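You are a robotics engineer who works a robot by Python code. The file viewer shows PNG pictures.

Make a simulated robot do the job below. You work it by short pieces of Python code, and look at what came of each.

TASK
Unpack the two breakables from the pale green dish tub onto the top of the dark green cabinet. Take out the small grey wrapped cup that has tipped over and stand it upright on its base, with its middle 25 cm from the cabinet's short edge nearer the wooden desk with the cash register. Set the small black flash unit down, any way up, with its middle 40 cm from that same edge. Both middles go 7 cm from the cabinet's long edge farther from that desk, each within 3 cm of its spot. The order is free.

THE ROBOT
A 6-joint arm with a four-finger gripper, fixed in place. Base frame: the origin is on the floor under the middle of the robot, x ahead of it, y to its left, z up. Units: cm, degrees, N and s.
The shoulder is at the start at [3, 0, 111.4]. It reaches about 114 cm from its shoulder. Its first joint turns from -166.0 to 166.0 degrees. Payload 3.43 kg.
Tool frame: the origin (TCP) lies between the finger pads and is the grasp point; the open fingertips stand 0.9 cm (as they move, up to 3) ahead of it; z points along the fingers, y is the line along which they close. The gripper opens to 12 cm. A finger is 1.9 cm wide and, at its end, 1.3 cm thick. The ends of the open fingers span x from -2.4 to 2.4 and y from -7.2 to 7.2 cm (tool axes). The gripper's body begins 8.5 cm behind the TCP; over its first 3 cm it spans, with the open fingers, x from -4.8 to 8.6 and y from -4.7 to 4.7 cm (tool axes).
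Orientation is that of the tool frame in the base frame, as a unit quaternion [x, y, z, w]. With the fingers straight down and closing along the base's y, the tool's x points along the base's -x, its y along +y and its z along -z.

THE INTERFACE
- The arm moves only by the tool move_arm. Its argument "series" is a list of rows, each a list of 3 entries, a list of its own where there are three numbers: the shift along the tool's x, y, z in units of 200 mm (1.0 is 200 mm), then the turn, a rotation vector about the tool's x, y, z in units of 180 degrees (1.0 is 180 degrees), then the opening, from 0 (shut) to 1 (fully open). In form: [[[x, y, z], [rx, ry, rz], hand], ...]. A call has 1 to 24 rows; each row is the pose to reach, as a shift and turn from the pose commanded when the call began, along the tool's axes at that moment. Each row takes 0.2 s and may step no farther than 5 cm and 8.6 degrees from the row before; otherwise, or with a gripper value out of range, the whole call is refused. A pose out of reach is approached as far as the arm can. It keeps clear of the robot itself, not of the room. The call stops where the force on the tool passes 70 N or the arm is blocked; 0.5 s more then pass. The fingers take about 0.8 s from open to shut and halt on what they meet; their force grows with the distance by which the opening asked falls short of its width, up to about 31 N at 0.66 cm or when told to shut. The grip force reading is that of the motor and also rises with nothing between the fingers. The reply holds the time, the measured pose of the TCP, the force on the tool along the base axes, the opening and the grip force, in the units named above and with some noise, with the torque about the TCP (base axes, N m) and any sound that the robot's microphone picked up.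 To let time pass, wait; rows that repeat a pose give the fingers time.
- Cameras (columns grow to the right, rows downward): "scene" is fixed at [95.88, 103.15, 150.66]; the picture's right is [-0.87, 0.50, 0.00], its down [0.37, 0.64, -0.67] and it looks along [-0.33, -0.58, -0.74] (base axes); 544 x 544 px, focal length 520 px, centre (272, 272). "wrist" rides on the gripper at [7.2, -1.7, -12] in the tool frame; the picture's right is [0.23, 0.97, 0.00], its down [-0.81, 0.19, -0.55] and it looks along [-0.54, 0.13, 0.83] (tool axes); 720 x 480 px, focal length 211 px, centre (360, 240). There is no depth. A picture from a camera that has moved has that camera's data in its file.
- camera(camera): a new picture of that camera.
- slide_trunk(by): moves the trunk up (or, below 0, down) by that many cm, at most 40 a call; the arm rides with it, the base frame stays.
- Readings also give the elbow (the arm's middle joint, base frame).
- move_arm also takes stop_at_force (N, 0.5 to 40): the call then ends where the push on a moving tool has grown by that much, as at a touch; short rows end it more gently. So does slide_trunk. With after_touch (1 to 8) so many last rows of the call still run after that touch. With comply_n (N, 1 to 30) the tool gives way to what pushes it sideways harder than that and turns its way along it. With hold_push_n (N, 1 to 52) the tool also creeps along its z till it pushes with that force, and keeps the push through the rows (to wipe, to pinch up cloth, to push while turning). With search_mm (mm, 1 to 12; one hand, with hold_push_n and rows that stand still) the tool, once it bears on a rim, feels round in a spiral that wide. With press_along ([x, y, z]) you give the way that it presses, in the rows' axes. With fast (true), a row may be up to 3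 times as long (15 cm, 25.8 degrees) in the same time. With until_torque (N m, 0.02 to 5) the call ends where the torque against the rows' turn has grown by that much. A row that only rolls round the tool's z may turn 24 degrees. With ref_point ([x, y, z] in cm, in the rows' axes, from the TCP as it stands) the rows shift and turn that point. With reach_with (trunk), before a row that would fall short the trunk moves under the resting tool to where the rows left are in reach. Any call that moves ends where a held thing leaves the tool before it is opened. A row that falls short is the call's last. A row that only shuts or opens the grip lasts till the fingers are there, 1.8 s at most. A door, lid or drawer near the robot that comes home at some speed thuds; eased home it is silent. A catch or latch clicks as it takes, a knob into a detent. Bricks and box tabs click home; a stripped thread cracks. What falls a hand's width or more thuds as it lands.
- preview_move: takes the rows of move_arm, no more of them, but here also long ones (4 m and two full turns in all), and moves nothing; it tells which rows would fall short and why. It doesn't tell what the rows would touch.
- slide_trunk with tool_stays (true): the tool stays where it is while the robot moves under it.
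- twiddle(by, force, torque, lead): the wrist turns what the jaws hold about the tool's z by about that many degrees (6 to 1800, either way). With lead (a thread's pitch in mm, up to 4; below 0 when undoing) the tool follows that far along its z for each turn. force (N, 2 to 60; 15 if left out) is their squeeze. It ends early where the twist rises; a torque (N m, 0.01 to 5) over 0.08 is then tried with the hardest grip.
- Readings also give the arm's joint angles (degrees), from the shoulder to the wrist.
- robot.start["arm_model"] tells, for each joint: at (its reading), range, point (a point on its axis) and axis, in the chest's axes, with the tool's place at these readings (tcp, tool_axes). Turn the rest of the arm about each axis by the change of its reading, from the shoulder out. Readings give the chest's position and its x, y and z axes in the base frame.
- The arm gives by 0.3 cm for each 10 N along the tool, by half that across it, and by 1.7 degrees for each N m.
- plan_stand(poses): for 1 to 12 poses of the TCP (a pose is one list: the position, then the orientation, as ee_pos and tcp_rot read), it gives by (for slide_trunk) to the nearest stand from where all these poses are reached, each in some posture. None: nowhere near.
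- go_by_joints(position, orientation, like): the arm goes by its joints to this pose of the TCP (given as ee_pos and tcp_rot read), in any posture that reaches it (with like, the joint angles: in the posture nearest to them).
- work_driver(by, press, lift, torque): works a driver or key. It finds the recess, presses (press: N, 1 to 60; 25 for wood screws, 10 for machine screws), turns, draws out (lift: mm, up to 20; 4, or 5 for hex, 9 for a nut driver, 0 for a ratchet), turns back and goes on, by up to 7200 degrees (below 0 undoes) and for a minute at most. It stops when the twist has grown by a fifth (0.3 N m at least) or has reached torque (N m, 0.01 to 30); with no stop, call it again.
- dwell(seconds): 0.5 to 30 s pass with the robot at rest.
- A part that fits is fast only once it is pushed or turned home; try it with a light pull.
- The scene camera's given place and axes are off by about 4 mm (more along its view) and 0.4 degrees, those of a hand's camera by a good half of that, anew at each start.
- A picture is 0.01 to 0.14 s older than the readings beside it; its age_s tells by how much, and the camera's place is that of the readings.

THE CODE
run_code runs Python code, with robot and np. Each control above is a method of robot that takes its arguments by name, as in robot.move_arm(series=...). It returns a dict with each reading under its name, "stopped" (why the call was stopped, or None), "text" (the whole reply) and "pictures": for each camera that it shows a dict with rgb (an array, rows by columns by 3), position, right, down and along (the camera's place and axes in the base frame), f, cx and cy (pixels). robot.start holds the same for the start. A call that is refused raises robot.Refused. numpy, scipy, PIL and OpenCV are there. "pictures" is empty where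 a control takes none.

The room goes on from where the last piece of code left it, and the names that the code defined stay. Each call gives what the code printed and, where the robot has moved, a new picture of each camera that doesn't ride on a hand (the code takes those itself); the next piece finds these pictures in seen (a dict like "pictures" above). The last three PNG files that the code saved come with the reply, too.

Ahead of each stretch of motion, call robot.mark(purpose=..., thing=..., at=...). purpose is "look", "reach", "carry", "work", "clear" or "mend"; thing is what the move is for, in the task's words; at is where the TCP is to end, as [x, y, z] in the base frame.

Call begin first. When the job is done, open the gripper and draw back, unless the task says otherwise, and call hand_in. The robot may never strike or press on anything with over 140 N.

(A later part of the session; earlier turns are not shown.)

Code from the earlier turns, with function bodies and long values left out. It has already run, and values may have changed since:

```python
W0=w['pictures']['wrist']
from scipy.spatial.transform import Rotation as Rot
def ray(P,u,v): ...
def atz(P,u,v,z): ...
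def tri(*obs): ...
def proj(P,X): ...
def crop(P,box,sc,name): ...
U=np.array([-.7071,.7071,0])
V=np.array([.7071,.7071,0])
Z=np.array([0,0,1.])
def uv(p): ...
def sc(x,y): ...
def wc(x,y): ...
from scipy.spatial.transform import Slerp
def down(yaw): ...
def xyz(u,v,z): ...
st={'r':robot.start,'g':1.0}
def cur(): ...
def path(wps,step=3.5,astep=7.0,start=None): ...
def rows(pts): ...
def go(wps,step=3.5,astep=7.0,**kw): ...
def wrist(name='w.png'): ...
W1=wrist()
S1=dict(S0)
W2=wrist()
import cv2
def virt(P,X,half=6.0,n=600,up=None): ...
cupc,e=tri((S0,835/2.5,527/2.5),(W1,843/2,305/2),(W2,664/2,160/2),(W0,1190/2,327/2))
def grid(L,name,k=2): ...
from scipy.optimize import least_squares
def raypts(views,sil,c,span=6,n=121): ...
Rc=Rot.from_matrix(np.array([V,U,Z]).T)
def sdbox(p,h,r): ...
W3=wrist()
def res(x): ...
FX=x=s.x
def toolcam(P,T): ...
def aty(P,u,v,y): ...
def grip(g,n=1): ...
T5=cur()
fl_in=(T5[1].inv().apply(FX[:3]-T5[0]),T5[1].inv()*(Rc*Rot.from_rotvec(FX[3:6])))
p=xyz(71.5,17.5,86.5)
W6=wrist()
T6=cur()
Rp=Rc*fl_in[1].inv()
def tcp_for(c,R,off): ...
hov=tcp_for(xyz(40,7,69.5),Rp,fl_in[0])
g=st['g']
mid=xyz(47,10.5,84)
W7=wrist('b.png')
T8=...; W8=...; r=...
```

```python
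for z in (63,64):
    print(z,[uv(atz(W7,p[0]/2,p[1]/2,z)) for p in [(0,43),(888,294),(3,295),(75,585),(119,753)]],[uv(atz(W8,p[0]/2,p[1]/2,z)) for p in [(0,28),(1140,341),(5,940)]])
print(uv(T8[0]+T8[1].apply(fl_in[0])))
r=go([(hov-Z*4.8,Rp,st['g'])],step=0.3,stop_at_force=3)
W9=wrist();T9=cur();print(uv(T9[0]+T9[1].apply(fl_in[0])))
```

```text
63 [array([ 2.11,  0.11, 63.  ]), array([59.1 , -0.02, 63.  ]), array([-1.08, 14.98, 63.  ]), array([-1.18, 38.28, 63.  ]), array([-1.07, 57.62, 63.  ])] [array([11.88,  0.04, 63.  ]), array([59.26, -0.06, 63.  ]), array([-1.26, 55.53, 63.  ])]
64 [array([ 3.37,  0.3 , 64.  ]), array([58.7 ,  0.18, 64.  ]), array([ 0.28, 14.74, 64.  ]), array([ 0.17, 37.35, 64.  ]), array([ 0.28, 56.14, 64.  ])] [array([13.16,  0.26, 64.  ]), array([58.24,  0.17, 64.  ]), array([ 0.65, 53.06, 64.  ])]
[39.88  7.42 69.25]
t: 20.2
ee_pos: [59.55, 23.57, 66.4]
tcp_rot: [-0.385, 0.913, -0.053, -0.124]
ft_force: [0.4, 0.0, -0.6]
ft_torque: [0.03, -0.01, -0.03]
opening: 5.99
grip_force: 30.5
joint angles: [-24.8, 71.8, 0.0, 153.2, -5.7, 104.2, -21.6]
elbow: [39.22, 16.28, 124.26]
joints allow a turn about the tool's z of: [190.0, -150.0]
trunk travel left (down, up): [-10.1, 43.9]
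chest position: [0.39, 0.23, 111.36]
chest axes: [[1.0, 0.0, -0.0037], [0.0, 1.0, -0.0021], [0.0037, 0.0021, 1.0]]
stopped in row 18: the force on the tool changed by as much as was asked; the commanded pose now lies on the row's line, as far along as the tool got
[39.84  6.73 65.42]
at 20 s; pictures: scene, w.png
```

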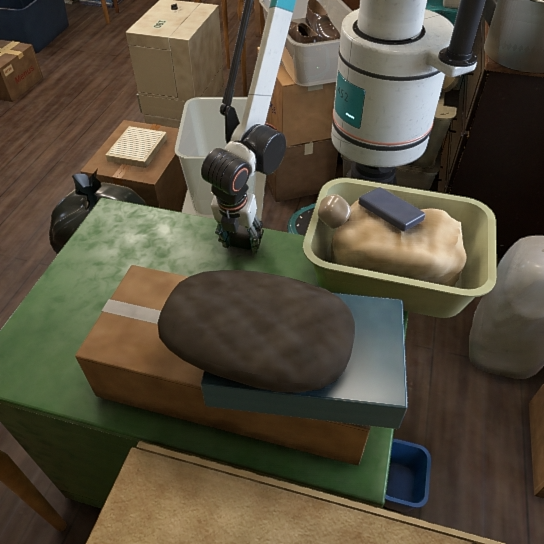

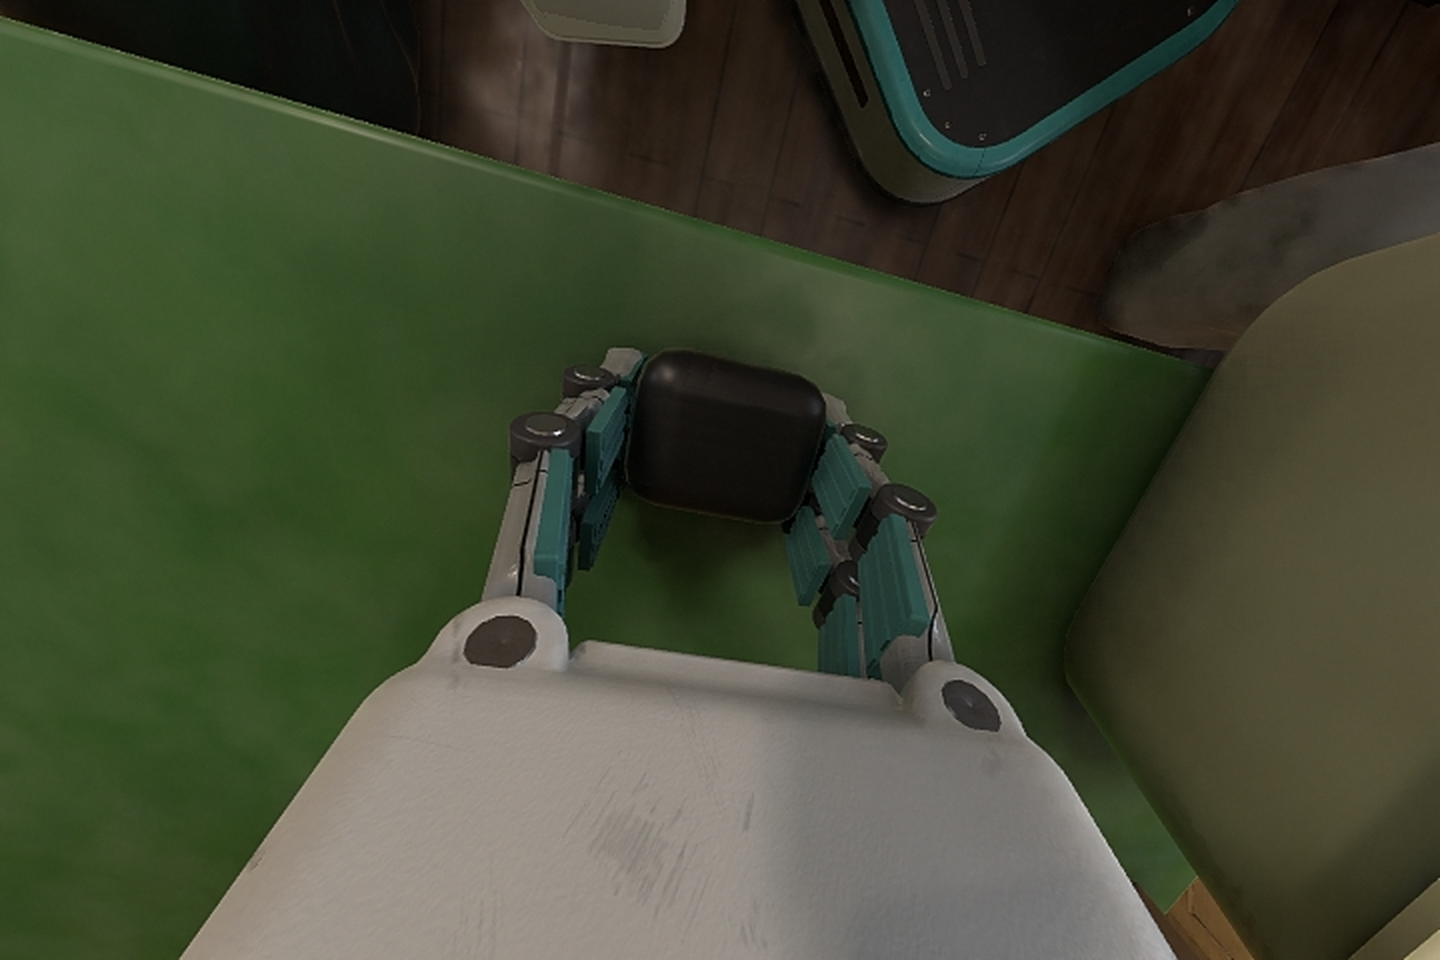

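```python
CV=[virt(P,cupc,5,500,up=V if P is not S1 else None) for P in (W0,W1,W2,S1)]+[virt(W3,cupc,5,600,up=V),virt(W6,cupc,5,600,up=V),virt(W7,cupc,5,600,up=V),virt(W8,cupc,5,600,up=Z)]
cs=[[(88,255),(97,218),(128,178),(155,135),(180,90),(205,70),(250,68),(310,78),(370,103),(412,145),(434,195),(438,260),(434,315),(410,360),(370,390),(310,401),(250,392),(180,366),(125,335),(97,297)],
[(85,235),(92,180),(115,135),(160,108),(220,92),(292,77),(335,95),(395,130),(430,170),(445,225),(445,290),(442,345),(415,378),(375,388),(300,380),(220,362),(150,335),(102,290)],
[(83,235),(90,170),(110,125),(132,102),(190,96),(270,91),(335,98),(385,132),(420,180),(429,240),(429,330),(420,365),(385,382),(320,380),(230,865),(160,348),(110,320),(90,290)],
[(122,265),(135,190),(165,125),(215,90),(280,72),(335,88),(385,128),(435,180),(462,240),(450,310),(410,365),(350,405),(290,435),(245,418),(190,365),(135,312)],
[(135,240),(141,180),(155,120),(180,96),(260,98),(380,99),(440,115),(478,155),(492,200)],
[(124,240),(136,175),(160,125),(190,111),(280,107),(380,111),(440,127),(468,146)],
[(100,295),(112,235),(140,180),(180,138),(230,120),(290,107),(350,116),(420,137),(480,170),(513,220),(522,270),(519,320),(520,390),(503,440),(465,470),(415,476),(340,460),(250,437),(175,408),(125,365)],
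[(455,435),(445,460),(428,483)]]
cs[2]=[(u,v if v<500 else v-500) for u,v in cs[2]]
CP,cidx=raypts(CV,cs,cupc,5,101)
wts=np.array([.4,.6,.8,.15,.8,.8,.8,.8])
def sq(p,a,b,c,e1,e2,tp):
    k=np.maximum(1+tp*p[...,2]/c,.2)
    F=((np.abs(p[...,0]/(a*k))**e2+np.abs(p[...,1]/(b*k))**e2)**(e1/e2)+np.abs(p[...,2]/c)**e1)**(1/e1)
    return (F-1)*3
def cres(x):
    R=Rot.from_rotvec(x[3:6]).as_matrix();off=x[12:].reshape(-1,3)
    d=sq((CP+off[cidx][:,None]-x[:3])@R,*x[6:12]).min(1)
    return np.r_[d,(off*wts[:,None]).ravel()]
M=np.array([U,V,Z]);sols=[]
for i in range(24):
    x0=np.r_[cupc,Rot.random(random_state=i).as_rotvec(),2.9,2.9,3.2,3,2.5,0,np.zeros(24)]
    lb=np.full(36,-np.inf);ub=-lb;lb[6:12]=[1.5,1.5,1.5,1.6,1.6,-.5];ub[6:12]=[5,5,5,10,10,.5]
    s=least_squares(cres,x0,bounds=(lb,ub),max_nfev=60);sols.append(s)
sols.sort(key=lambda s:s.cost)
for s in sols[:14]:
    x=s.x;R=M@Rot.from_rotvec(x[3:6]).as_matrix();print(round(s.cost,3),uv(x[:3]),'ax',R[:,2],'a',R[:,0],x[6:12])
```

```text
0.634 [60.55  6.21 77.12] ax [ 0.23 -0.95  0.2 ] a [-0.84 -0.09  0.54] [3.14 3.14 2.63 3.29 3.37 0.11]
0.634 [60.55  6.21 77.12] ax [-0.23  0.95 -0.2 ] a [-0.5  -0.29 -0.82] [ 3.14  3.14  2.63  3.29  3.37 -0.11]
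0.634 [60.54  6.21 77.13] ax [ 0.23 -0.95  0.2 ] a [0.49 0.29 0.82] [3.14 3.14 2.63 3.27 3.37 0.11]
0.634 [60.54  6.21 77.13] ax [ 0.23 -0.95  0.2 ] a [-0.84 -0.09  0.54] [3.14 3.14 2.63 3.27 3.37 0.11]
0.635 [60.54  6.21 77.13] ax [ 0.23 -0.95  0.2 ] a [ 0.84  0.09 -0.54] [3.14 3.14 2.62 3.27 3.38 0.11]
0.636 [60.54  6.21 77.12] ax [ 0.23 -0.95  0.19] a [-0.5  -0.29 -0.82] [3.15 3.15 2.62 3.29 3.33 0.11]
0.636 [60.54  6.21 77.12] ax [-0.23  0.95 -0.2 ] a [-0.49 -0.29 -0.82] [ 3.14  3.14  2.63  3.26  3.39 -0.11]
0.835 [60.56  6.12 77.06] ax [-0.83 -0.08  0.56] a [-0.24  0.95 -0.22] [2.61 3.25 3.   3.9  2.84 0.02]
0.835 [60.56  6.12 77.05] ax [-0.83 -0.08  0.56] a [ 0.24 -0.95  0.22] [2.61 3.25 3.01 3.89 2.85 0.02]
0.835 [60.56  6.12 77.05] ax [ 0.82  0.08 -0.56] a [ 0.24 -0.95  0.22] [ 2.61  3.25  3.    3.9   2.83 -0.01]
0.842 [60.54  6.12 77.11] ax [0.54 0.3  0.78] a [-0.81 -0.07  0.59] [ 3.1   2.59  3.34  2.83  3.85 -0.01]
0.842 [60.53  6.12 77.11] ax [0.54 0.3  0.78] a [-0.81 -0.07  0.59] [ 3.1   2.59  3.34  2.84  3.84 -0.01]
0.842 [60.54  6.12 77.11] ax [0.54 0.3  0.78] a [-0.81 -0.07  0.59] [ 3.1   2.59  3.34  2.83  3.84 -0.01]
0.842 [60.54  6.12 77.14] ax [0.54 0.3  0.79] a [ 0.81  0.07 -0.58] [ 3.1   2.59  3.32  2.86  3.79 -0.01]
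at 20 s; pictures: none, as the robot has not moved
```

```python
CX=sols[0].x;cupc=CX[:3];Rm=Rot.from_rotvec(CX[3:6]).as_matrix()
a1=Rm[:,0]*np.sign(Rm[2,0]);a3=Rm[:,2]*np.sign(Rm[2,2]);a2=np.cross(a3,a1);a2*=np.sign(a2[2])
print(M@a1,M@a2,M@a3);print(CX[12:].reshape(-1,3))
def enh(im):
    n=im.shape[0];c=im[int(n*.3):int(n*.7),int(n*.3):int(n*.7)].reshape(-1,3).astype(float);c=c[c.sum(1)>10]
    m=np.median(c,0);return np.clip((im-m)*2.6+125,0,255).astype(np.uint8)
def show(P,c=None,axes=None,n=460):
    c=cupc if c is None else c
    Q=virt(P,c,5,n,up=(axes or [a1])[0]);im=enh(Q['rgb']).copy()
    for a,col in zip(axes or (a1,a2,a3),((255,0,0),(0,255,0),(0,0,255))):
        p=proj(Q,c+a*3);cv2.circle(im,tuple(int(t) for t in p),3,col,-1)
    print([round(float(-Q['along']@a),2) for a in (axes or (a1,a2,a3))]);return im
grid([show(P) for P in (W0,W1,W2,W3,W7,S1)],'a.png',3)
crop(S1,(440,220,544,400),5,'b.png')
```

```text
[-0.84 -0.09  0.54] [0.5  0.29 0.82] [ 0.23 -0.95  0.2 ]
[[-0.06  0.11  0.06]
 [-0.06  0.06  0.02]
 [ 0.06  0.02 -0.06]
 [ 1.33 -0.11  0.41]
 [-0.02 -0.06  0.04]
 [-0.04 -0.03 -0.01]
 [ 0.05  0.03 -0.05]
 [-0.05 -0.01  0.05]]
[0.85, 0.14, 0.5]
[0.76, 0.59, 0.27]
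[0.43, 0.88, 0.19]
[-0.0, 0.88, 0.47]
[0.93, 0.36, -0.0]
[0.21, 0.8, -0.56]
at 20 s; pictures: a.png, b.png
```

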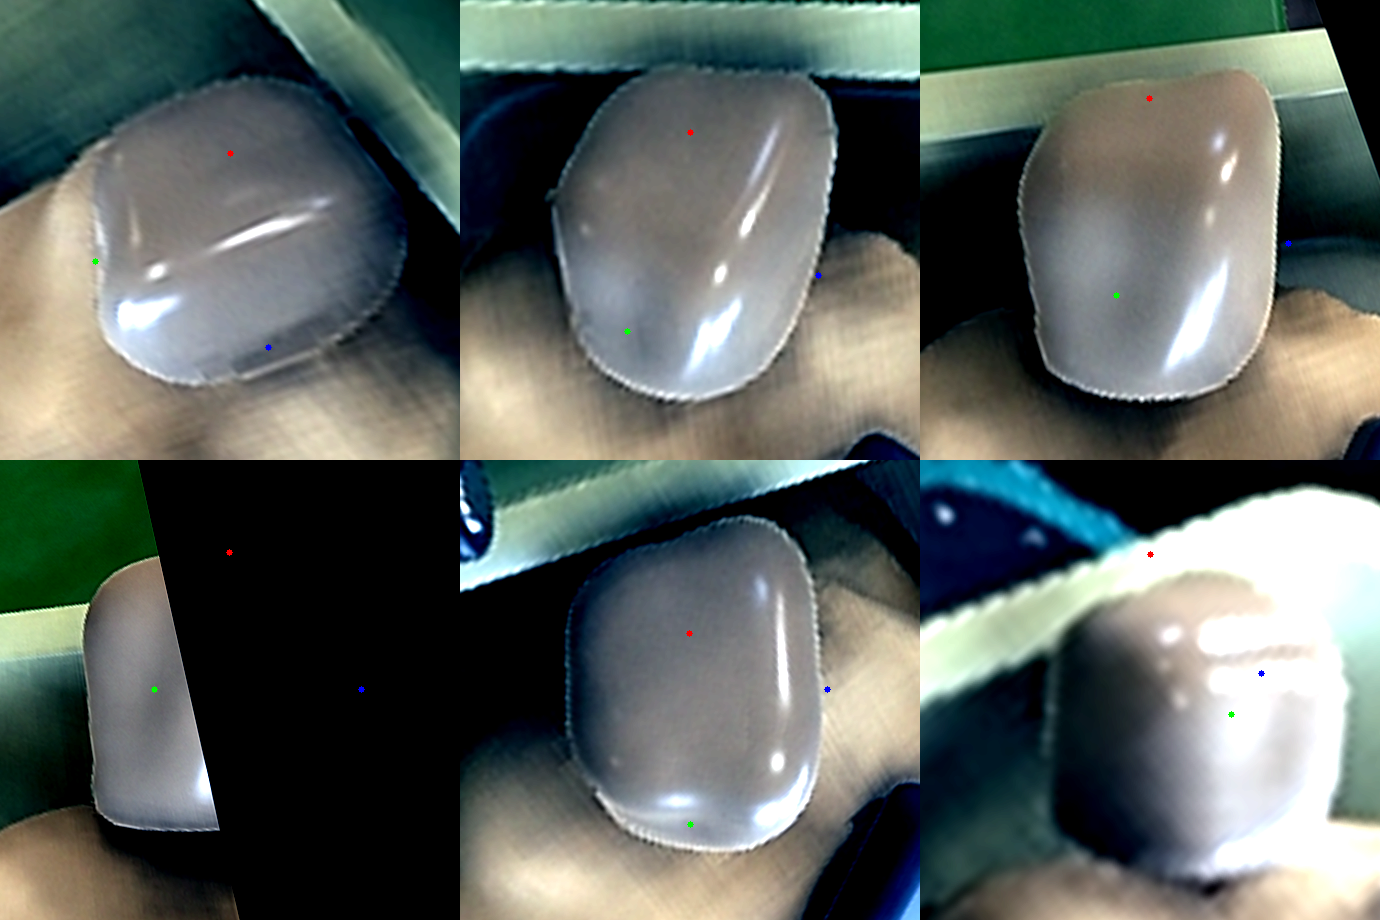

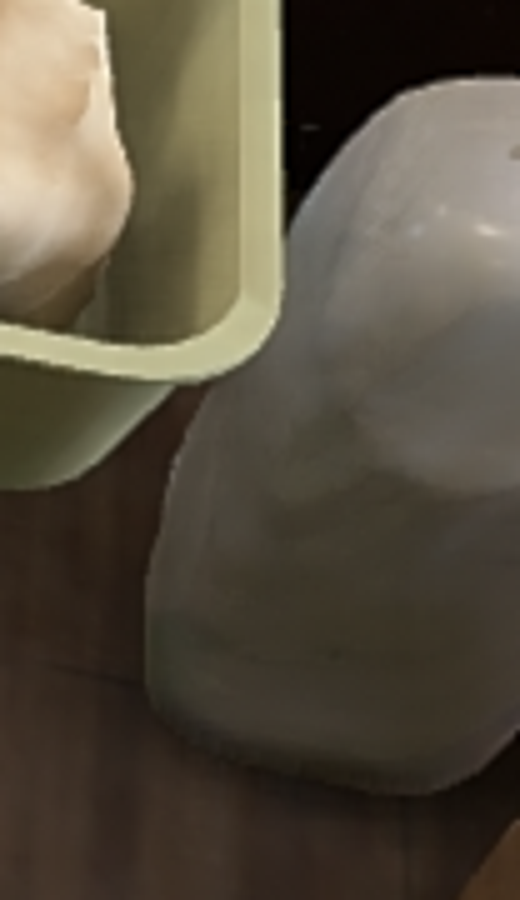

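```python
BV=[virt(P,cupc,5,600,up=a1) for P in (W2,W3,W6,S1,W7,W1)]
grid([(255*(q['rgb']/255.)**0.75).astype(np.uint8) for q in BV],'a.png',3)
```

```text
at 20 s; pictures: a.png
```

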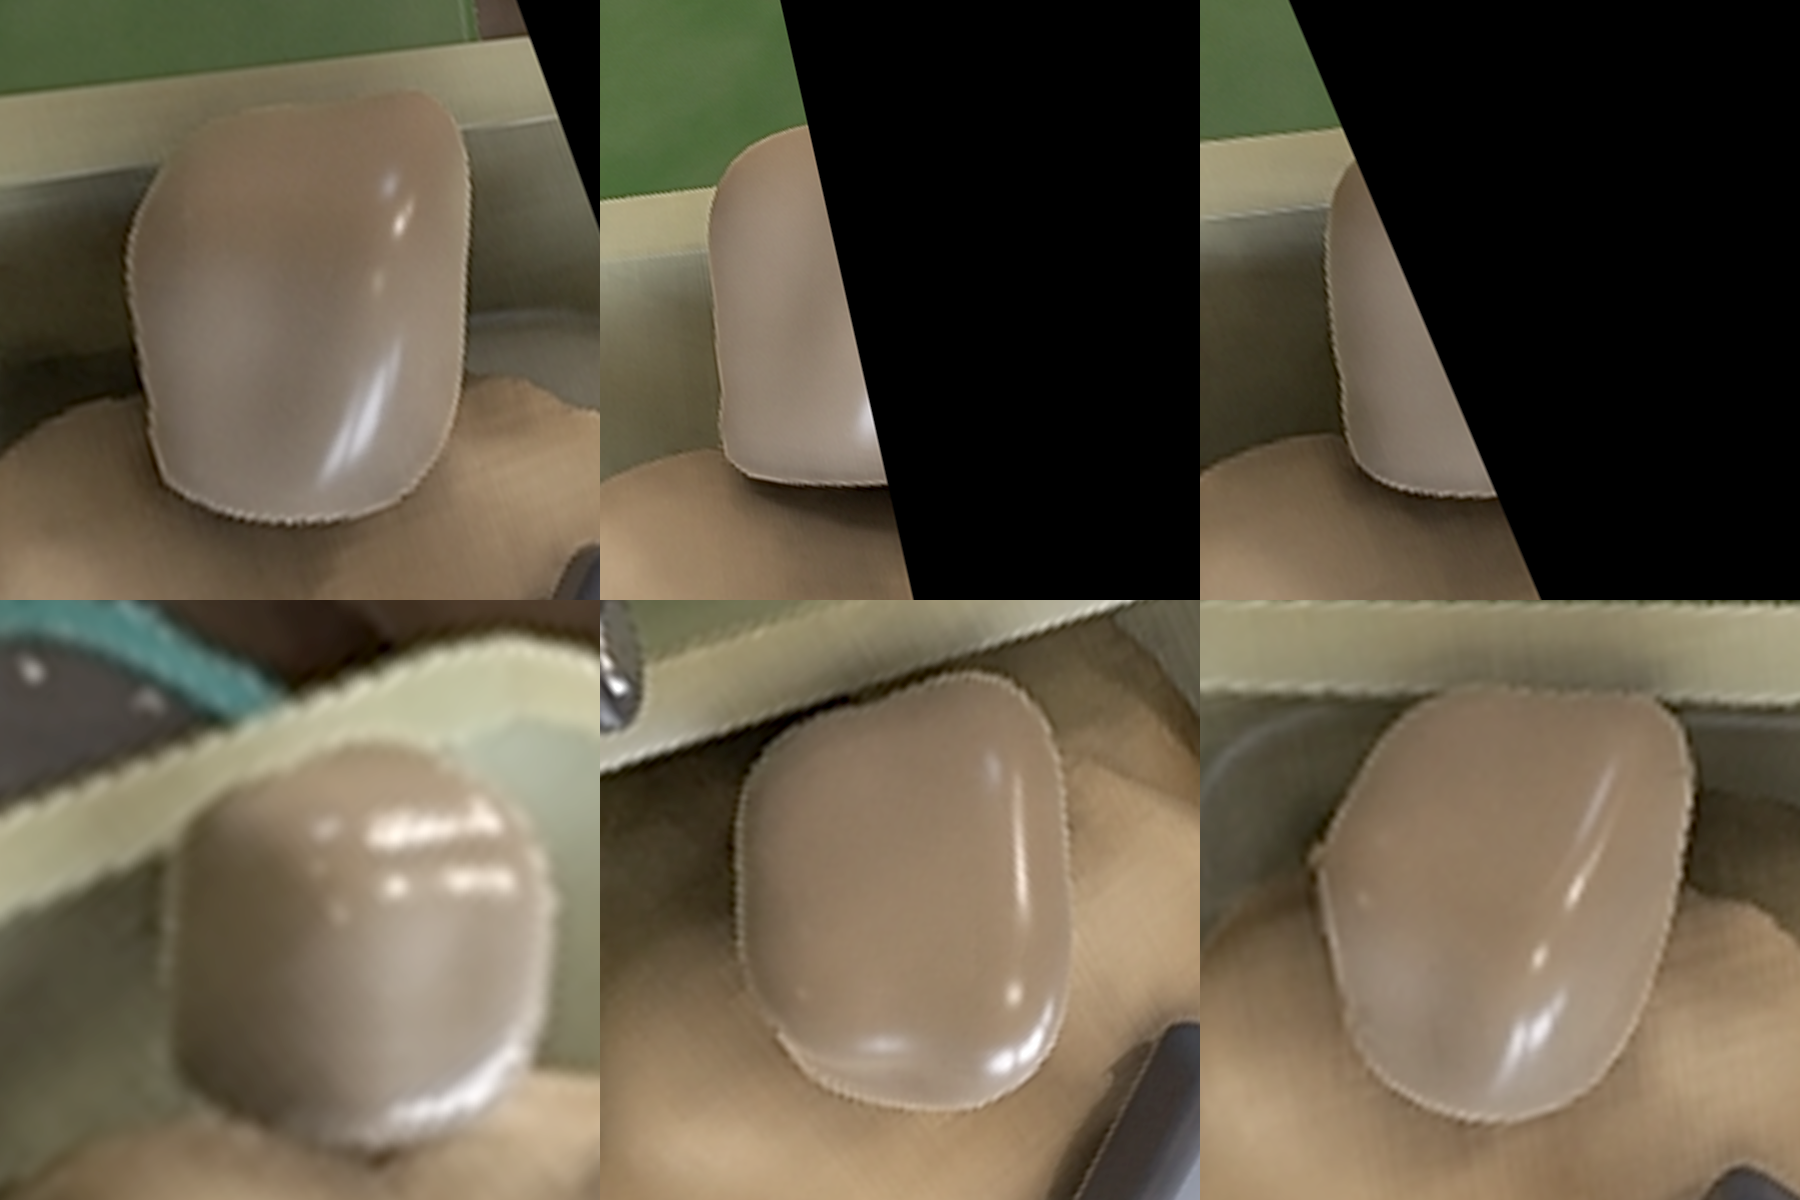

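```python
def line_uz(obs):
    Am=[];b=[]
    for P,p,q in obs:
        o,d1=ray(P,*p);_,d2=ray(P,*q);n=M@np.cross(d1,d2);n/=np.linalg.norm(n);o=uv(o)
        Am.append([n[0],n[2]]);b.append(n@o-n[1]*9)
    x=np.linalg.lstsq(np.array(Am),np.array(b),rcond=None)[0];return x,np.array(Am)@x-b
print('outer',line_uz([(BV[0],(0,98),(520,38)),(BV[1],(2,202),(110,188)),(BV[2],(2,143),(138,128)),(BV[5],(5,8),(500,2)),(CV[7],(230,534),(595,526))]))
print('inner',line_uz([(BV[0],(0,182),(550,120)),(BV[1],(2,258),(108,248)),(BV[2],(2,216),(125,204)),(BV[5],(5,90),(595,103)),(BV[4],(2,168),(525,2)),(CV[7],(330,490),(595,484))]))
# base edge plane
be=[[(170,488),(215,512),(260,521),(310,523),(360,517),(400,500)],[(145,475),(200,483),(285,485)],[(170,479),(220,493),(290,497)],[(205,505),(260,530),(330,547),(400,543),(470,520)]]
offs=CX[12:].reshape(-1,3)[[2,4,5,3]]
def bres(x,ret=False):
    n=a1+x[0]*a2+x[1]*a3;out=[];pp=[]
    for k,S in enumerate(be):
        for p in S:
            o,d=ray(BV[k],*p);o=o+offs[k]-cupc
            t=np.linspace(0,2*np.pi,600);cc=np.sign(np.cos(t))*np.abs(np.cos(t))**.7*x[3];ss=np.sign(np.sin(t))*np.abs(np.sin(t))**.7*x[4]+x[5]
            C=cc[:,None]*a2+ss[:,None]*a3+(x[2]-x[0]*cc-x[1]*ss)[:,None]*a1
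            q=proj(BV[k],C+cupc-offs[k]).astype(np.float32)
            out.append(cv2.pointPolygonTest(cv2.convexHull(q),(float(p[0]),float(p[1])),True)/60)
    return np.r_[out,.3*(x[3]-2.9),.3*(x[4]-2.5),.2*x[5],.2*x[0]]
s=least_squares(bres,[0.01,0.01,-2.6,2.9,2.5,0.01],diff_step=1e-2);print('base',s.x,s.cost)
def cupgrasp(beta,d=0.6,sx=0.0):
    b=np.radians(beta);z=-(a1*np.cos(b)+a2*np.sin(b));y=-a3;x=np.cross(y,z)
    R=Rot.from_matrix(np.array([x,y,z]).T);return cupc+z*(d-2.7)+x*sx,R
for beta in (15,25,35,45):
    p,R=cupgrasp(beta,0.6,0.2)
    print(beta,[uv(p+R.apply(q)) for q in [(-2.4,3.6,2.45),(-2.4,4.9,2.45),(-2.4,3.9,2.7),(-2.4,5.6,-0.5),(2.4,4.9,2.45)]])
    Rcup=Rot.from_matrix(np.array([np.cross(-a3,a1),-a3,a1]).T)
    for yaw in (-45,0,45):
        Rt=Rot.from_euler('z',yaw,degrees=True)*Rcup.inv()
        print('   ',yaw,robot.preview_move(series=rows([(T9[0]+Z*15,T9[1],.6),(p-R.apply([0,0,8]),R,.6),(p,R,.6),(p+Z*8,R,.6),(xyz(25,7,65.7)+Rt.apply(p-cupc),Rt*R,.6)]))['text'])
```

```text
outer (array([55.94, 75.31]), array([-0.04, -0.05,  0.08,  0.01,  0.  ]))
inner (array([57.49, 75.24]), array([-0.04, -0.08,  0.08,  0.04, -0.01,  0.02]))
base [ 0.04 -0.05 -2.52  2.6   2.24  0.04] 0.02030041589734445
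15 [array([58.42,  8.97, 74.73]), array([58.11, 10.21, 74.47]), array([58.52,  9.26, 74.48]), array([55.94, 10.83, 76.5 ]), array([61.45, 11.67, 77.6 ])]
    -45 every row is in reach
    0 every row is in reach
    45 every row is in reach
25 [array([58.13,  8.96, 74.99]), array([57.83, 10.2 , 74.74]), array([58.2 ,  9.23, 74.72]), array([56.05, 10.97, 77.06]), array([61.68, 11.65, 77.21])]
    -45 every row is in reach
    0 would fall short: row 5 (row 5: joint 3 at its end (1 is at the shoulder); short by 1.1 cm and 3.0 degrees; the last pose is in reach with the trunk moved by -5.0 cm; with reach_with the robot looks for a place from which the rows are in reach)
    45 every row is in reach
35 [array([57.9 ,  8.96, 75.3 ]), array([57.59, 10.2 , 75.05]), array([57.93,  9.23, 75.01]), array([56.25, 11.13, 77.6 ]), array([61.85, 11.6 , 76.78])]
    -45 every row is in reach
    0 would fall short: row 5 (row 5: joint 3 at its end (1 is at the shoulder); short by 9.3 cm and 21.0 degrees; no clear posture reaches the last pose from here; it does with the tool turned by [-9.0, 11.0, -6.0] degrees about the base axes; with reach_with the robot looks for a place from which the rows are in reach)
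    45 would fall short: row 5 (row 5: joint 3 at its end (1 is at the shoulder); short by 8.9 cm and 28.0 degrees; the last pose is in reach with the trunk moved by -10.0 cm; with reach_with the robot looks for a place from which the rows are in reach)
45 [array([57.72,  8.99, 75.64]), array([57.41, 10.23, 75.39]), array([57.71,  9.24, 75.35]), array([56.54, 11.3 , 78.09]), array([61.94, 11.53, 76.34])]
    -45 every row is in reach
    0 would fall short: row 5 (row 5: joint 3 at its end (1 is at the shoulder); short by 14.6 cm and 33.0 degrees; no clear posture reaches the last pose from here; it does with the tool turned by [-15.0, 21.0, -15.0] degrees about the base axes; with reach_with the robot looks for a place from which the rows are in reach)
    45 would fall short: row 5 (row 5: joint 3 at its end (1 is at the shoulder); short by 16.8 cm and 52.0 degrees; no clear posture reaches the last pose from here; it does with the tool turned by [-2.0, 13.0, 8.0] degrees about the base axes; with reach_with the robot looks for a place from which the rows are in reach)
at 20 s; pictures: scene
```

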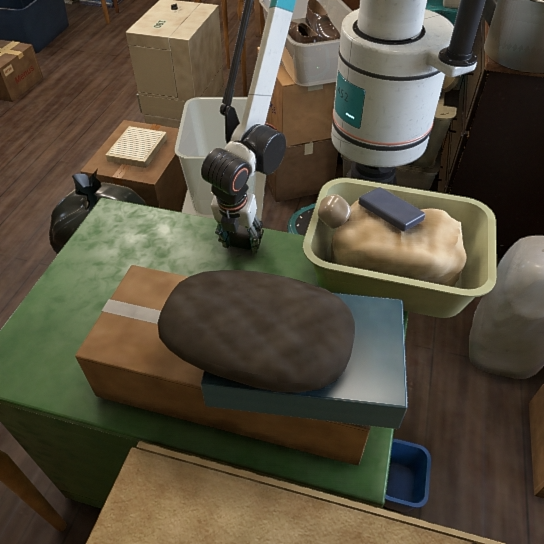

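```python
robot.mark(purpose='clear',thing='small black flash unit',at=(T9[0]+Z*8+V*1.5).tolist())
r=grip(0.68)
cup_true=cupc+U*0.3
gpc,Rgc=cupgrasp(28,0.3,0.4);gpc=gpc+U*0.3
prec=gpc-Rgc.apply([0,0,6.5])
r=go([(T9[0]+Z*8+V*1.5,T9[1],0.68)],step=2.5)
W10=wrist('b.png');T10=cur()
robot.mark(purpose='reach',thing='small grey wrapped cup',at=prec.tolist())
r=go([(xyz(46,7.5,84),Slerp([0,1],Rot.concatenate([T10[1],Rgc]))(0.55),0.68),(prec,Rgc,0.68)])
W11=wrist();T11=cur()
grid([virt(W11,cup_true,5,800,up=a1)],'a.png',1)
```

```text
t: 20.8
ee_pos: [59.5, 23.58, 66.42]
tcp_rot: [-0.385, 0.913, -0.053, -0.125]
ft_force: [-0.1, -1.3, 0.0]
mean force: [-0.12, 0.45, 0.29]
ft_torque: [-0.01, -0.03, -0.03]
opening: 8.17
grip_force: 0.0
joint angles: [-24.8, 71.8, 0.0, 153.2, -5.7, 104.3, -21.6]
elbow: [38.64, 16.83, 124.44]
joints allow a turn about the tool's z of: [190.0, -150.0]
trunk travel left (down, up): [-10.1, 43.9]
chest position: [0.39, 0.22, 111.36]
chest axes: [[1.0, 0.0, -0.0036], [0.0, 1.0, -0.0021], [0.0036, 0.0021, 1.0]]
t: 22.1
ee_pos: [60.49, 24.59, 74.15]
tcp_rot: [-0.385, 0.913, -0.051, -0.123]
ft_force: [0.3, -0.2, -0.1]
ft_torque: [0.0, -0.02, 0.0]
opening: 8.17
grip_force: 0.0
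joint angles: [-25.1, 63.3, 0.0, 146.9, -5.4, 104.0, -21.2]
elbow: [36.68, 15.92, 130.34]
joints allow a turn about the tool's z of: [190.0, -150.0]
trunk travel left (down, up): [-10.1, 43.9]
chest position: [0.39, 0.22, 111.36]
chest axes: [[1.0, 0.0, -0.0037], [0.0, 1.0, -0.0021], [0.0037, 0.0021, 1.0]]
t: 26.2
ee_pos: [47.14, 34.7, 85.0]
tcp_rot: [0.495, 0.828, 0.037, -0.26]
ft_force: [0.5, -0.3, 0.1]
ft_torque: [0.03, 0.01, 0.0]
opening: 8.17
grip_force: 0.0
joint angles: [-26.7, 47.3, 0.0, 150.3, 28.2, 101.8, 91.3]
elbow: [30.55, 13.76, 139.61]
joints allow a turn about the tool's z of: [80.0, -260.0]
trunk travel left (down, up): [-10.1, 43.9]
chest position: [0.36, 0.19, 111.31]
chest axes: [[1.0, 0.0, -0.0031], [0.0, 1.0, -0.0021], [0.0031, 0.0021, 1.0]]
at 26 s; pictures: scene, b.png, w.png, a.png
```

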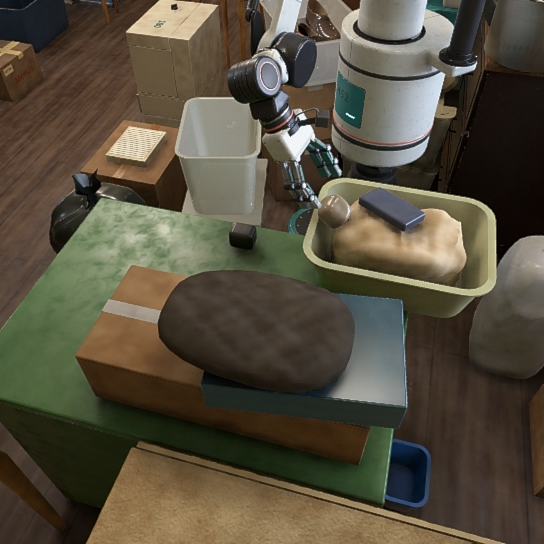

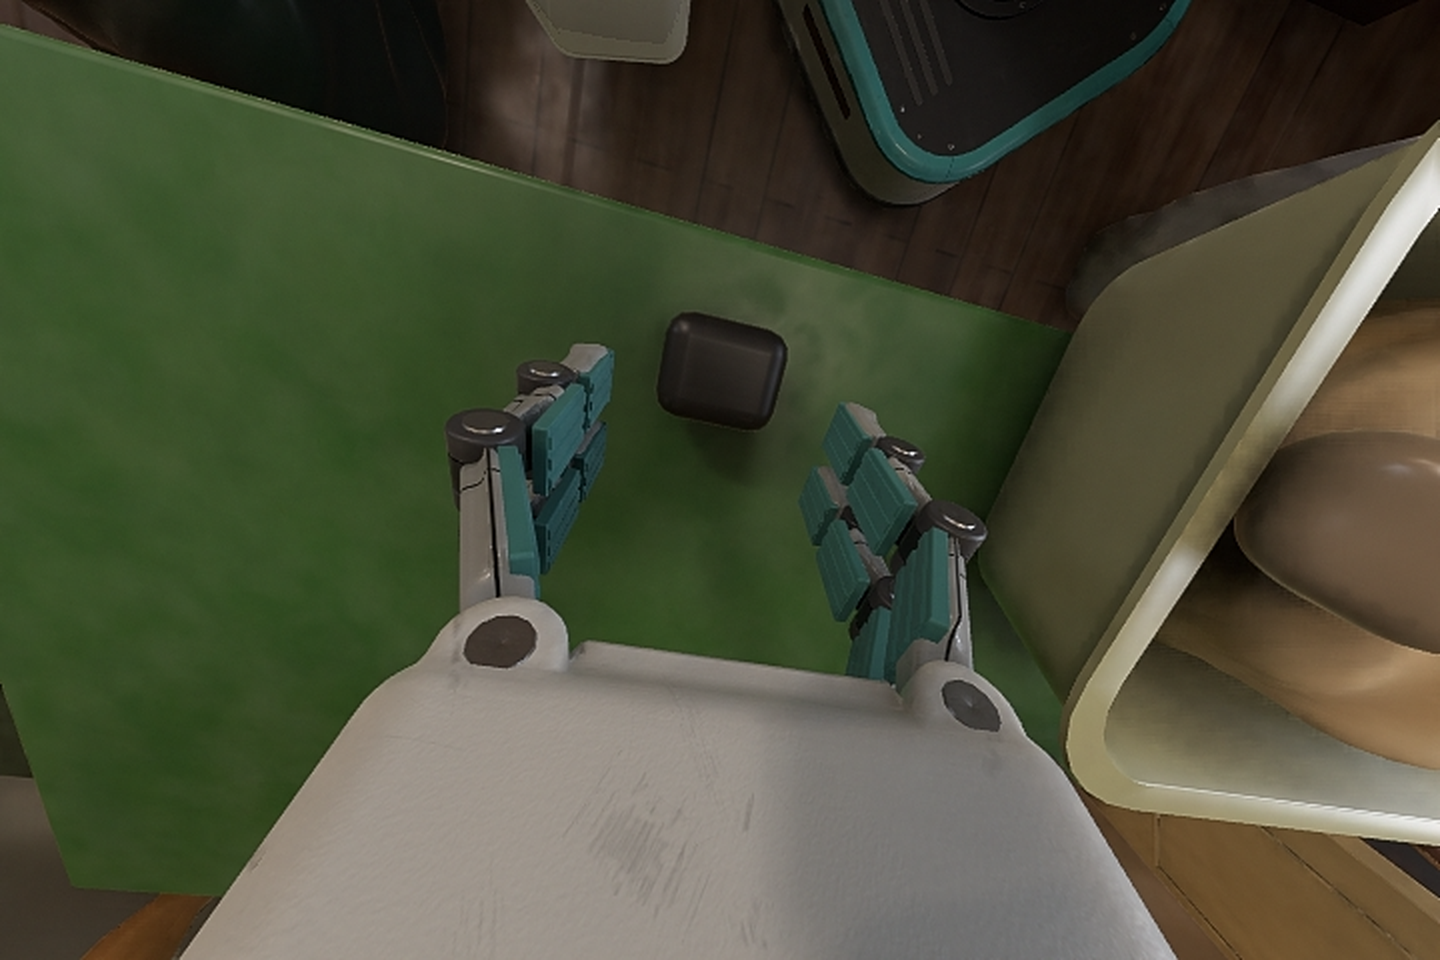

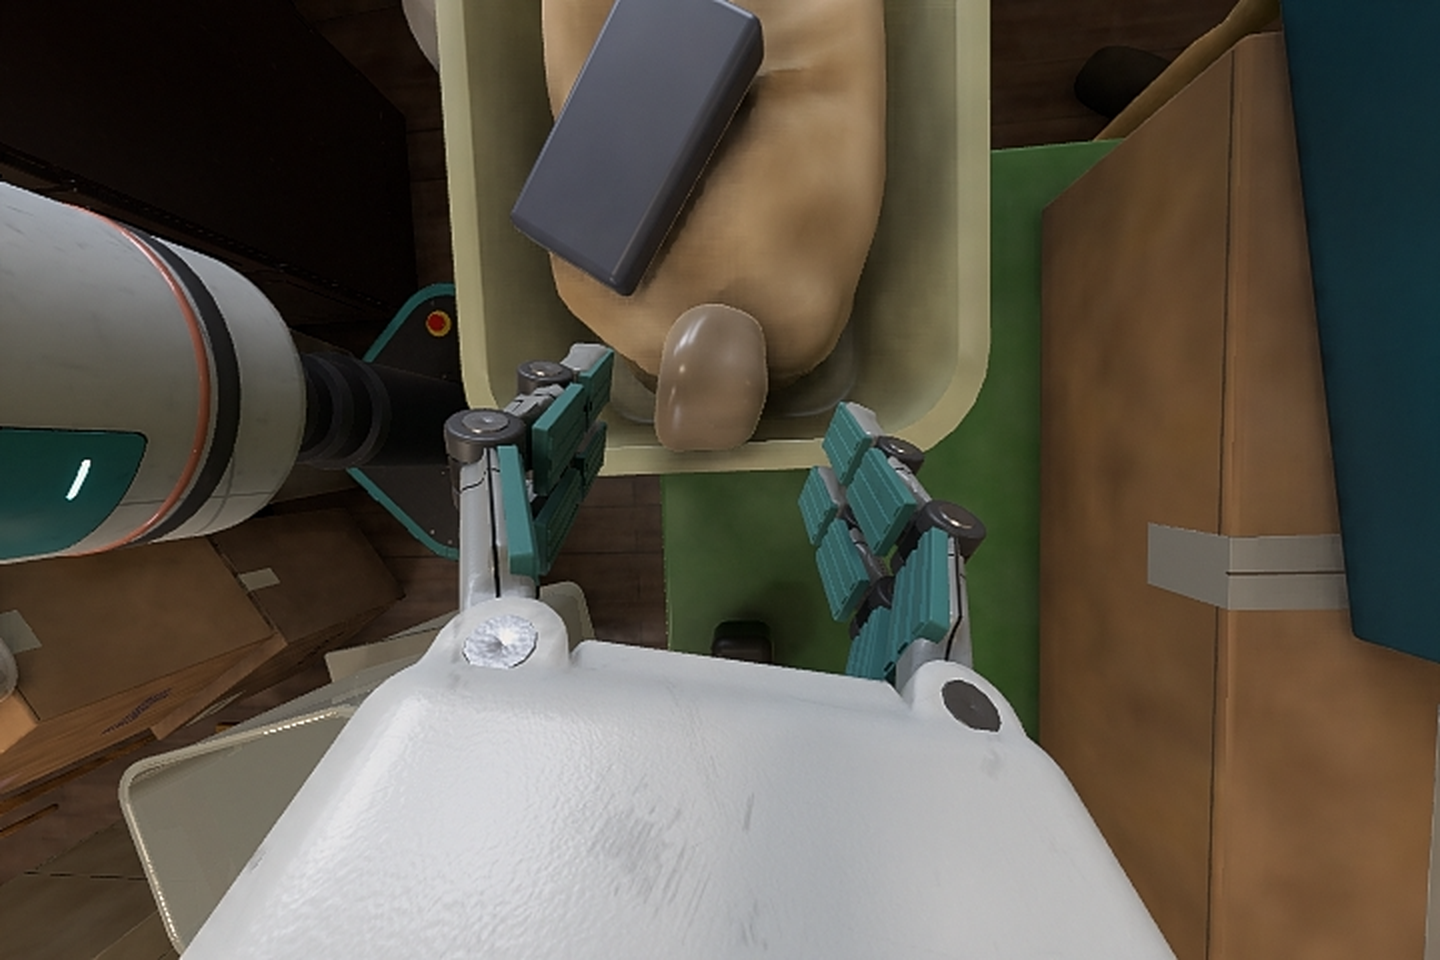

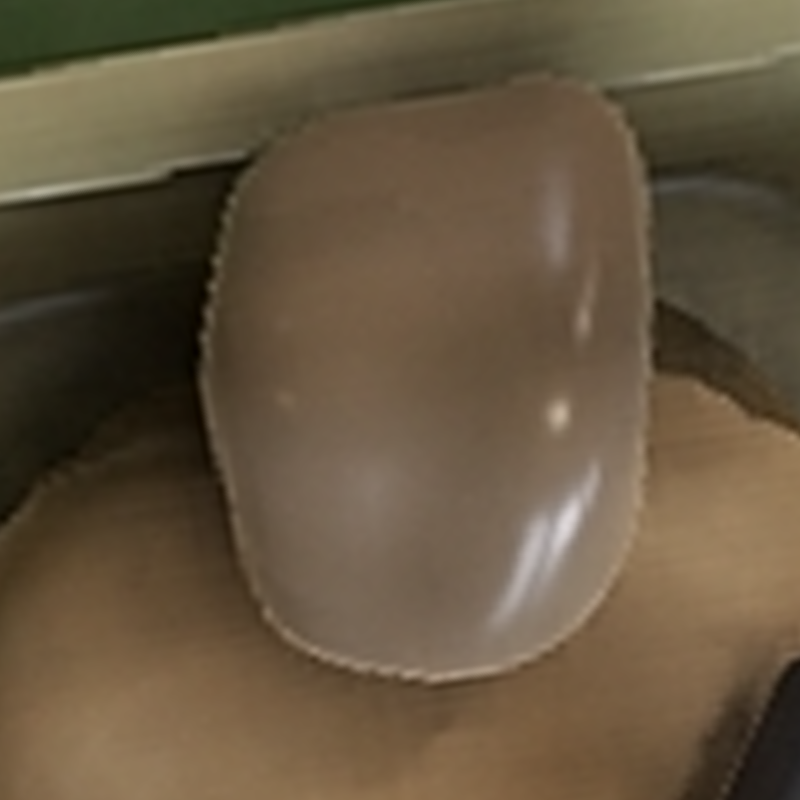

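```python
Q=virt(W11,cup_true,5,800,up=a1)
print('rim inner',[uv(atz(Q,*p,75.27)) for p in [(0,205),(800,55)]],'outer',[uv(atz(Q,*p,75.27)) for p in [(0,75),(400,3)]])
s11=[(200,365),(212,280),(235,185),(280,135),(340,110),(450,93),(540,74),(600,88),(638,150),(652,260),(650,400),(642,510),(605,595),(540,655),(440,683),(340,665),(272,625),(235,520)]
PP,_=raypts([Q],[s11],cupc,5,201)
def cupsd(p):
    d=sq((p-cupc)@Rm,*CX[6:12]);return np.maximum(d,-2.52-(p-cupc)@(a1+.04*a2-.05*a3))
s=least_squares(lambda o:np.r_[cupsd(PP-o).min(1),.5*o[2]],np.zeros(3));print('shift uvz',M@s.x,s.cost,'tool',Rgc.inv().apply(s.x))
print('cup in tool',T11[1].inv().apply(cupc+s.x-T11[0]))
print([uv(gpc+Rgc.apply(q)) for q in [(-2.4,3.5,2.5),(-2.4,4.8,2.5),(-2.4,4.0,2.7),(-2.4,5.4,-0.5)]])
```

```text
rim inner [array([57.62, 10.73, 75.27]), array([57.62, -0.1 , 75.27])] outer [array([55.99, 10.37, 75.27]), array([56.  ,  5.12, 75.27])]
shift uvz [ 0.02 -0.41  0.21] 0.10563413496198124 tool [-0.01 -0.43 -0.15]
cup in tool [-0.55 -0.41  8.7 ]
[array([58.42,  8.94, 75.41]), array([58.12, 10.17, 75.16]), array([58.4 ,  9.4 , 75.14]), array([56.46, 10.9 , 77.62])]
at 26 s; pictures: none, as the robot has not moved
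```

```python
gp2=gpc+Rgc.apply([-0.12,-0.15,0.1])
robot.mark(purpose='reach',thing='small grey wrapped cup',at=gp2.tolist())
r=go([(gp2-Rgc.apply([0,0,2]),Rgc,0.6),(gp2,Rgc,0.6)],step=1.0,stop_at_force=3)
W12=wrist();T12=cur();print(Rgc.inv().apply(T12[0]-gp2))
```

```text
t: 29.2
ee_pos: [44.23, 36.75, 79.53]
tcp_rot: [0.495, 0.828, 0.041, -0.261]
ft_force: [-1.3, -0.2, -0.7]
ft_torque: [-0.02, 0.0, 0.01]
opening: 7.31
grip_force: 0.1
joint angles: [-29.6, 53.5, 0.0, 157.8, 28.9, 100.2, 93.8]
elbow: [32.15, 16.47, 136.1]
joints allow a turn about the tool's z of: [70.0, -260.0]
trunk travel left (down, up): [-10.1, 43.9]
chest position: [0.36, 0.21, 111.31]
chest axes: [[1.0, 0.0, -0.0031], [0.0, 1.0, -0.0023], [0.0031, 0.0023, 1.0]]
[ 0.19 -0.13 -0.18]
at 29 s; pictures: scene, w.png
```

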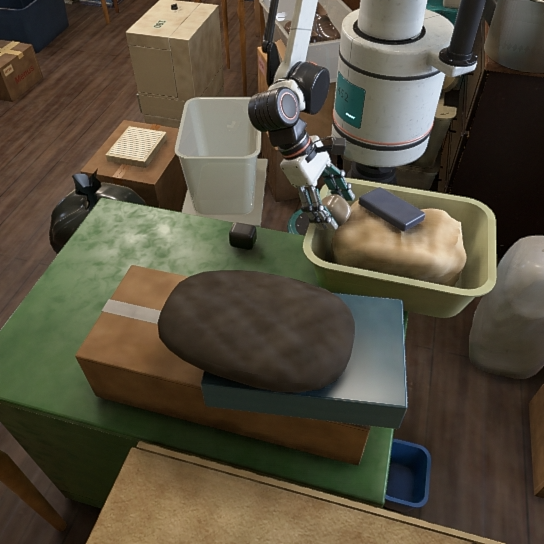

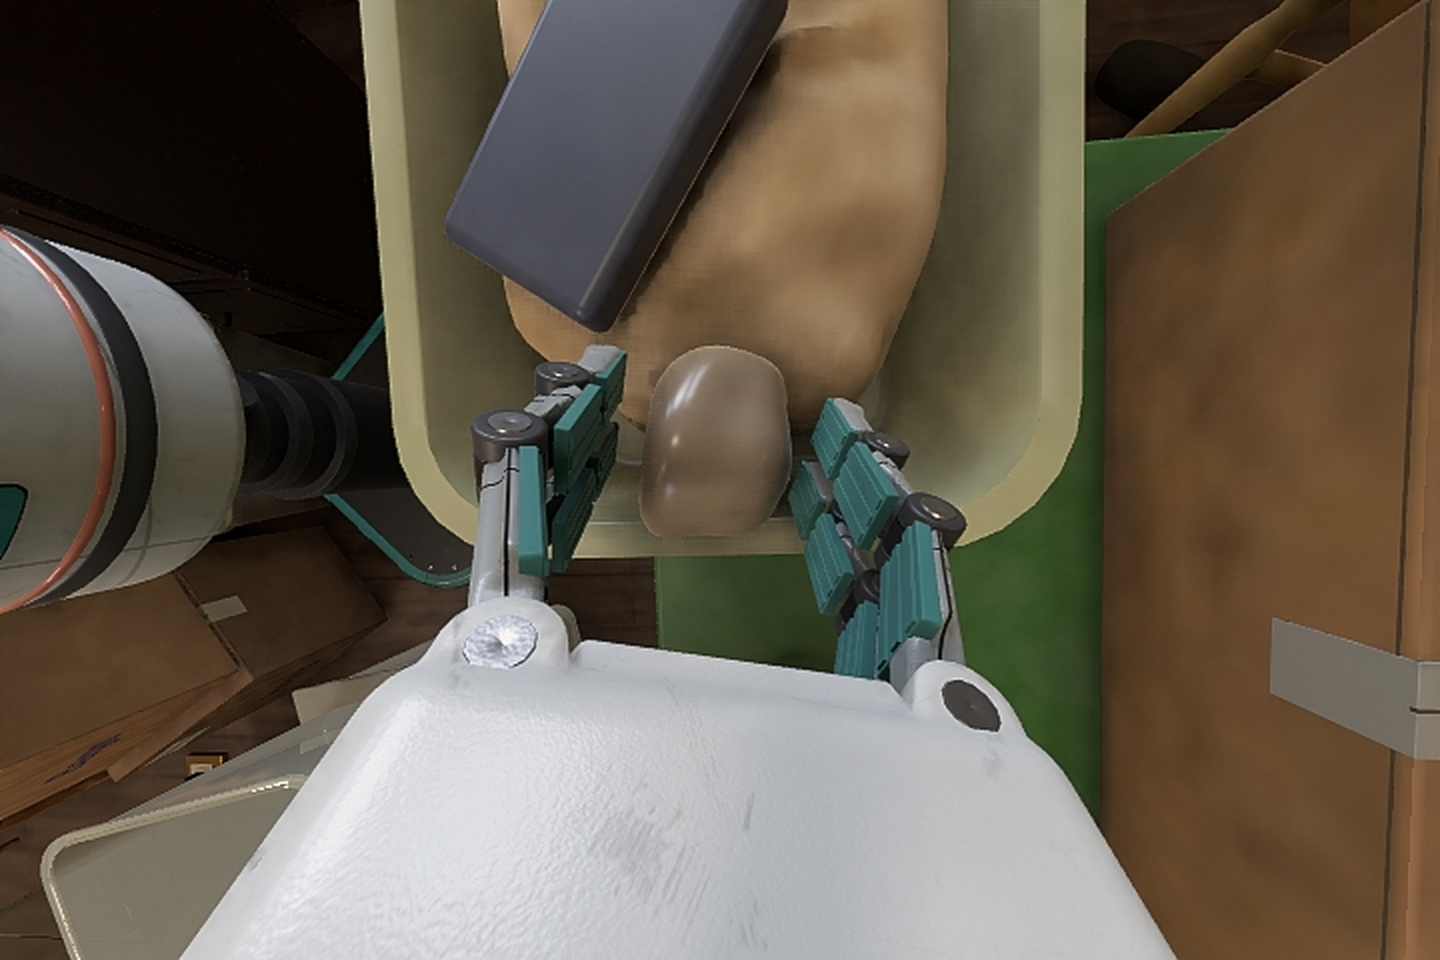

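```python
g=4.9/12
r=robot.move_arm(series=[[[-0.05/20,0.05/20,0.3/20],[0,0,0],0.54],[[-0.05/20,0.05/20,0.3/20],[0,0,0],0.48],[[-0.05/20,0.05/20,0.3/20],[0,0,0],g]]);st['r']=r;st['g']=g;print(r['text'])
W13=wrist();T13=cur()
grid([virt(W12,cup_true,5,600,up=a1),virt(W13,cup_true,5,600,up=a1)],'a.png')
```

```text
t: 30.3
ee_pos: [44.3, 36.77, 79.18]
tcp_rot: [0.491, 0.83, 0.037, -0.261]
ft_force: [-0.3, -0.6, 0.9]
mean force: [-0.39, -0.01, 0.78]
ft_torque: [0.04, 0.07, -0.02]
opening: 6.13
grip_force: 29.0
joint angles: [-29.7, 54.0, 0.0, 157.8, 28.8, 100.6, 93.6]
elbow: [32.09, 16.71, 136.01]
joints allow a turn about the tool's z of: [70.0, -260.0]
trunk travel left (down, up): [-10.1, 43.9]
chest position: [0.34, 0.19, 111.31]
chest axes: [[1.0, 0.0, -0.0028], [0.0, 1.0, -0.0022], [0.0028, 0.0022, 1.0]]
at 30 s; pictures: scene, w.png, a.png
```

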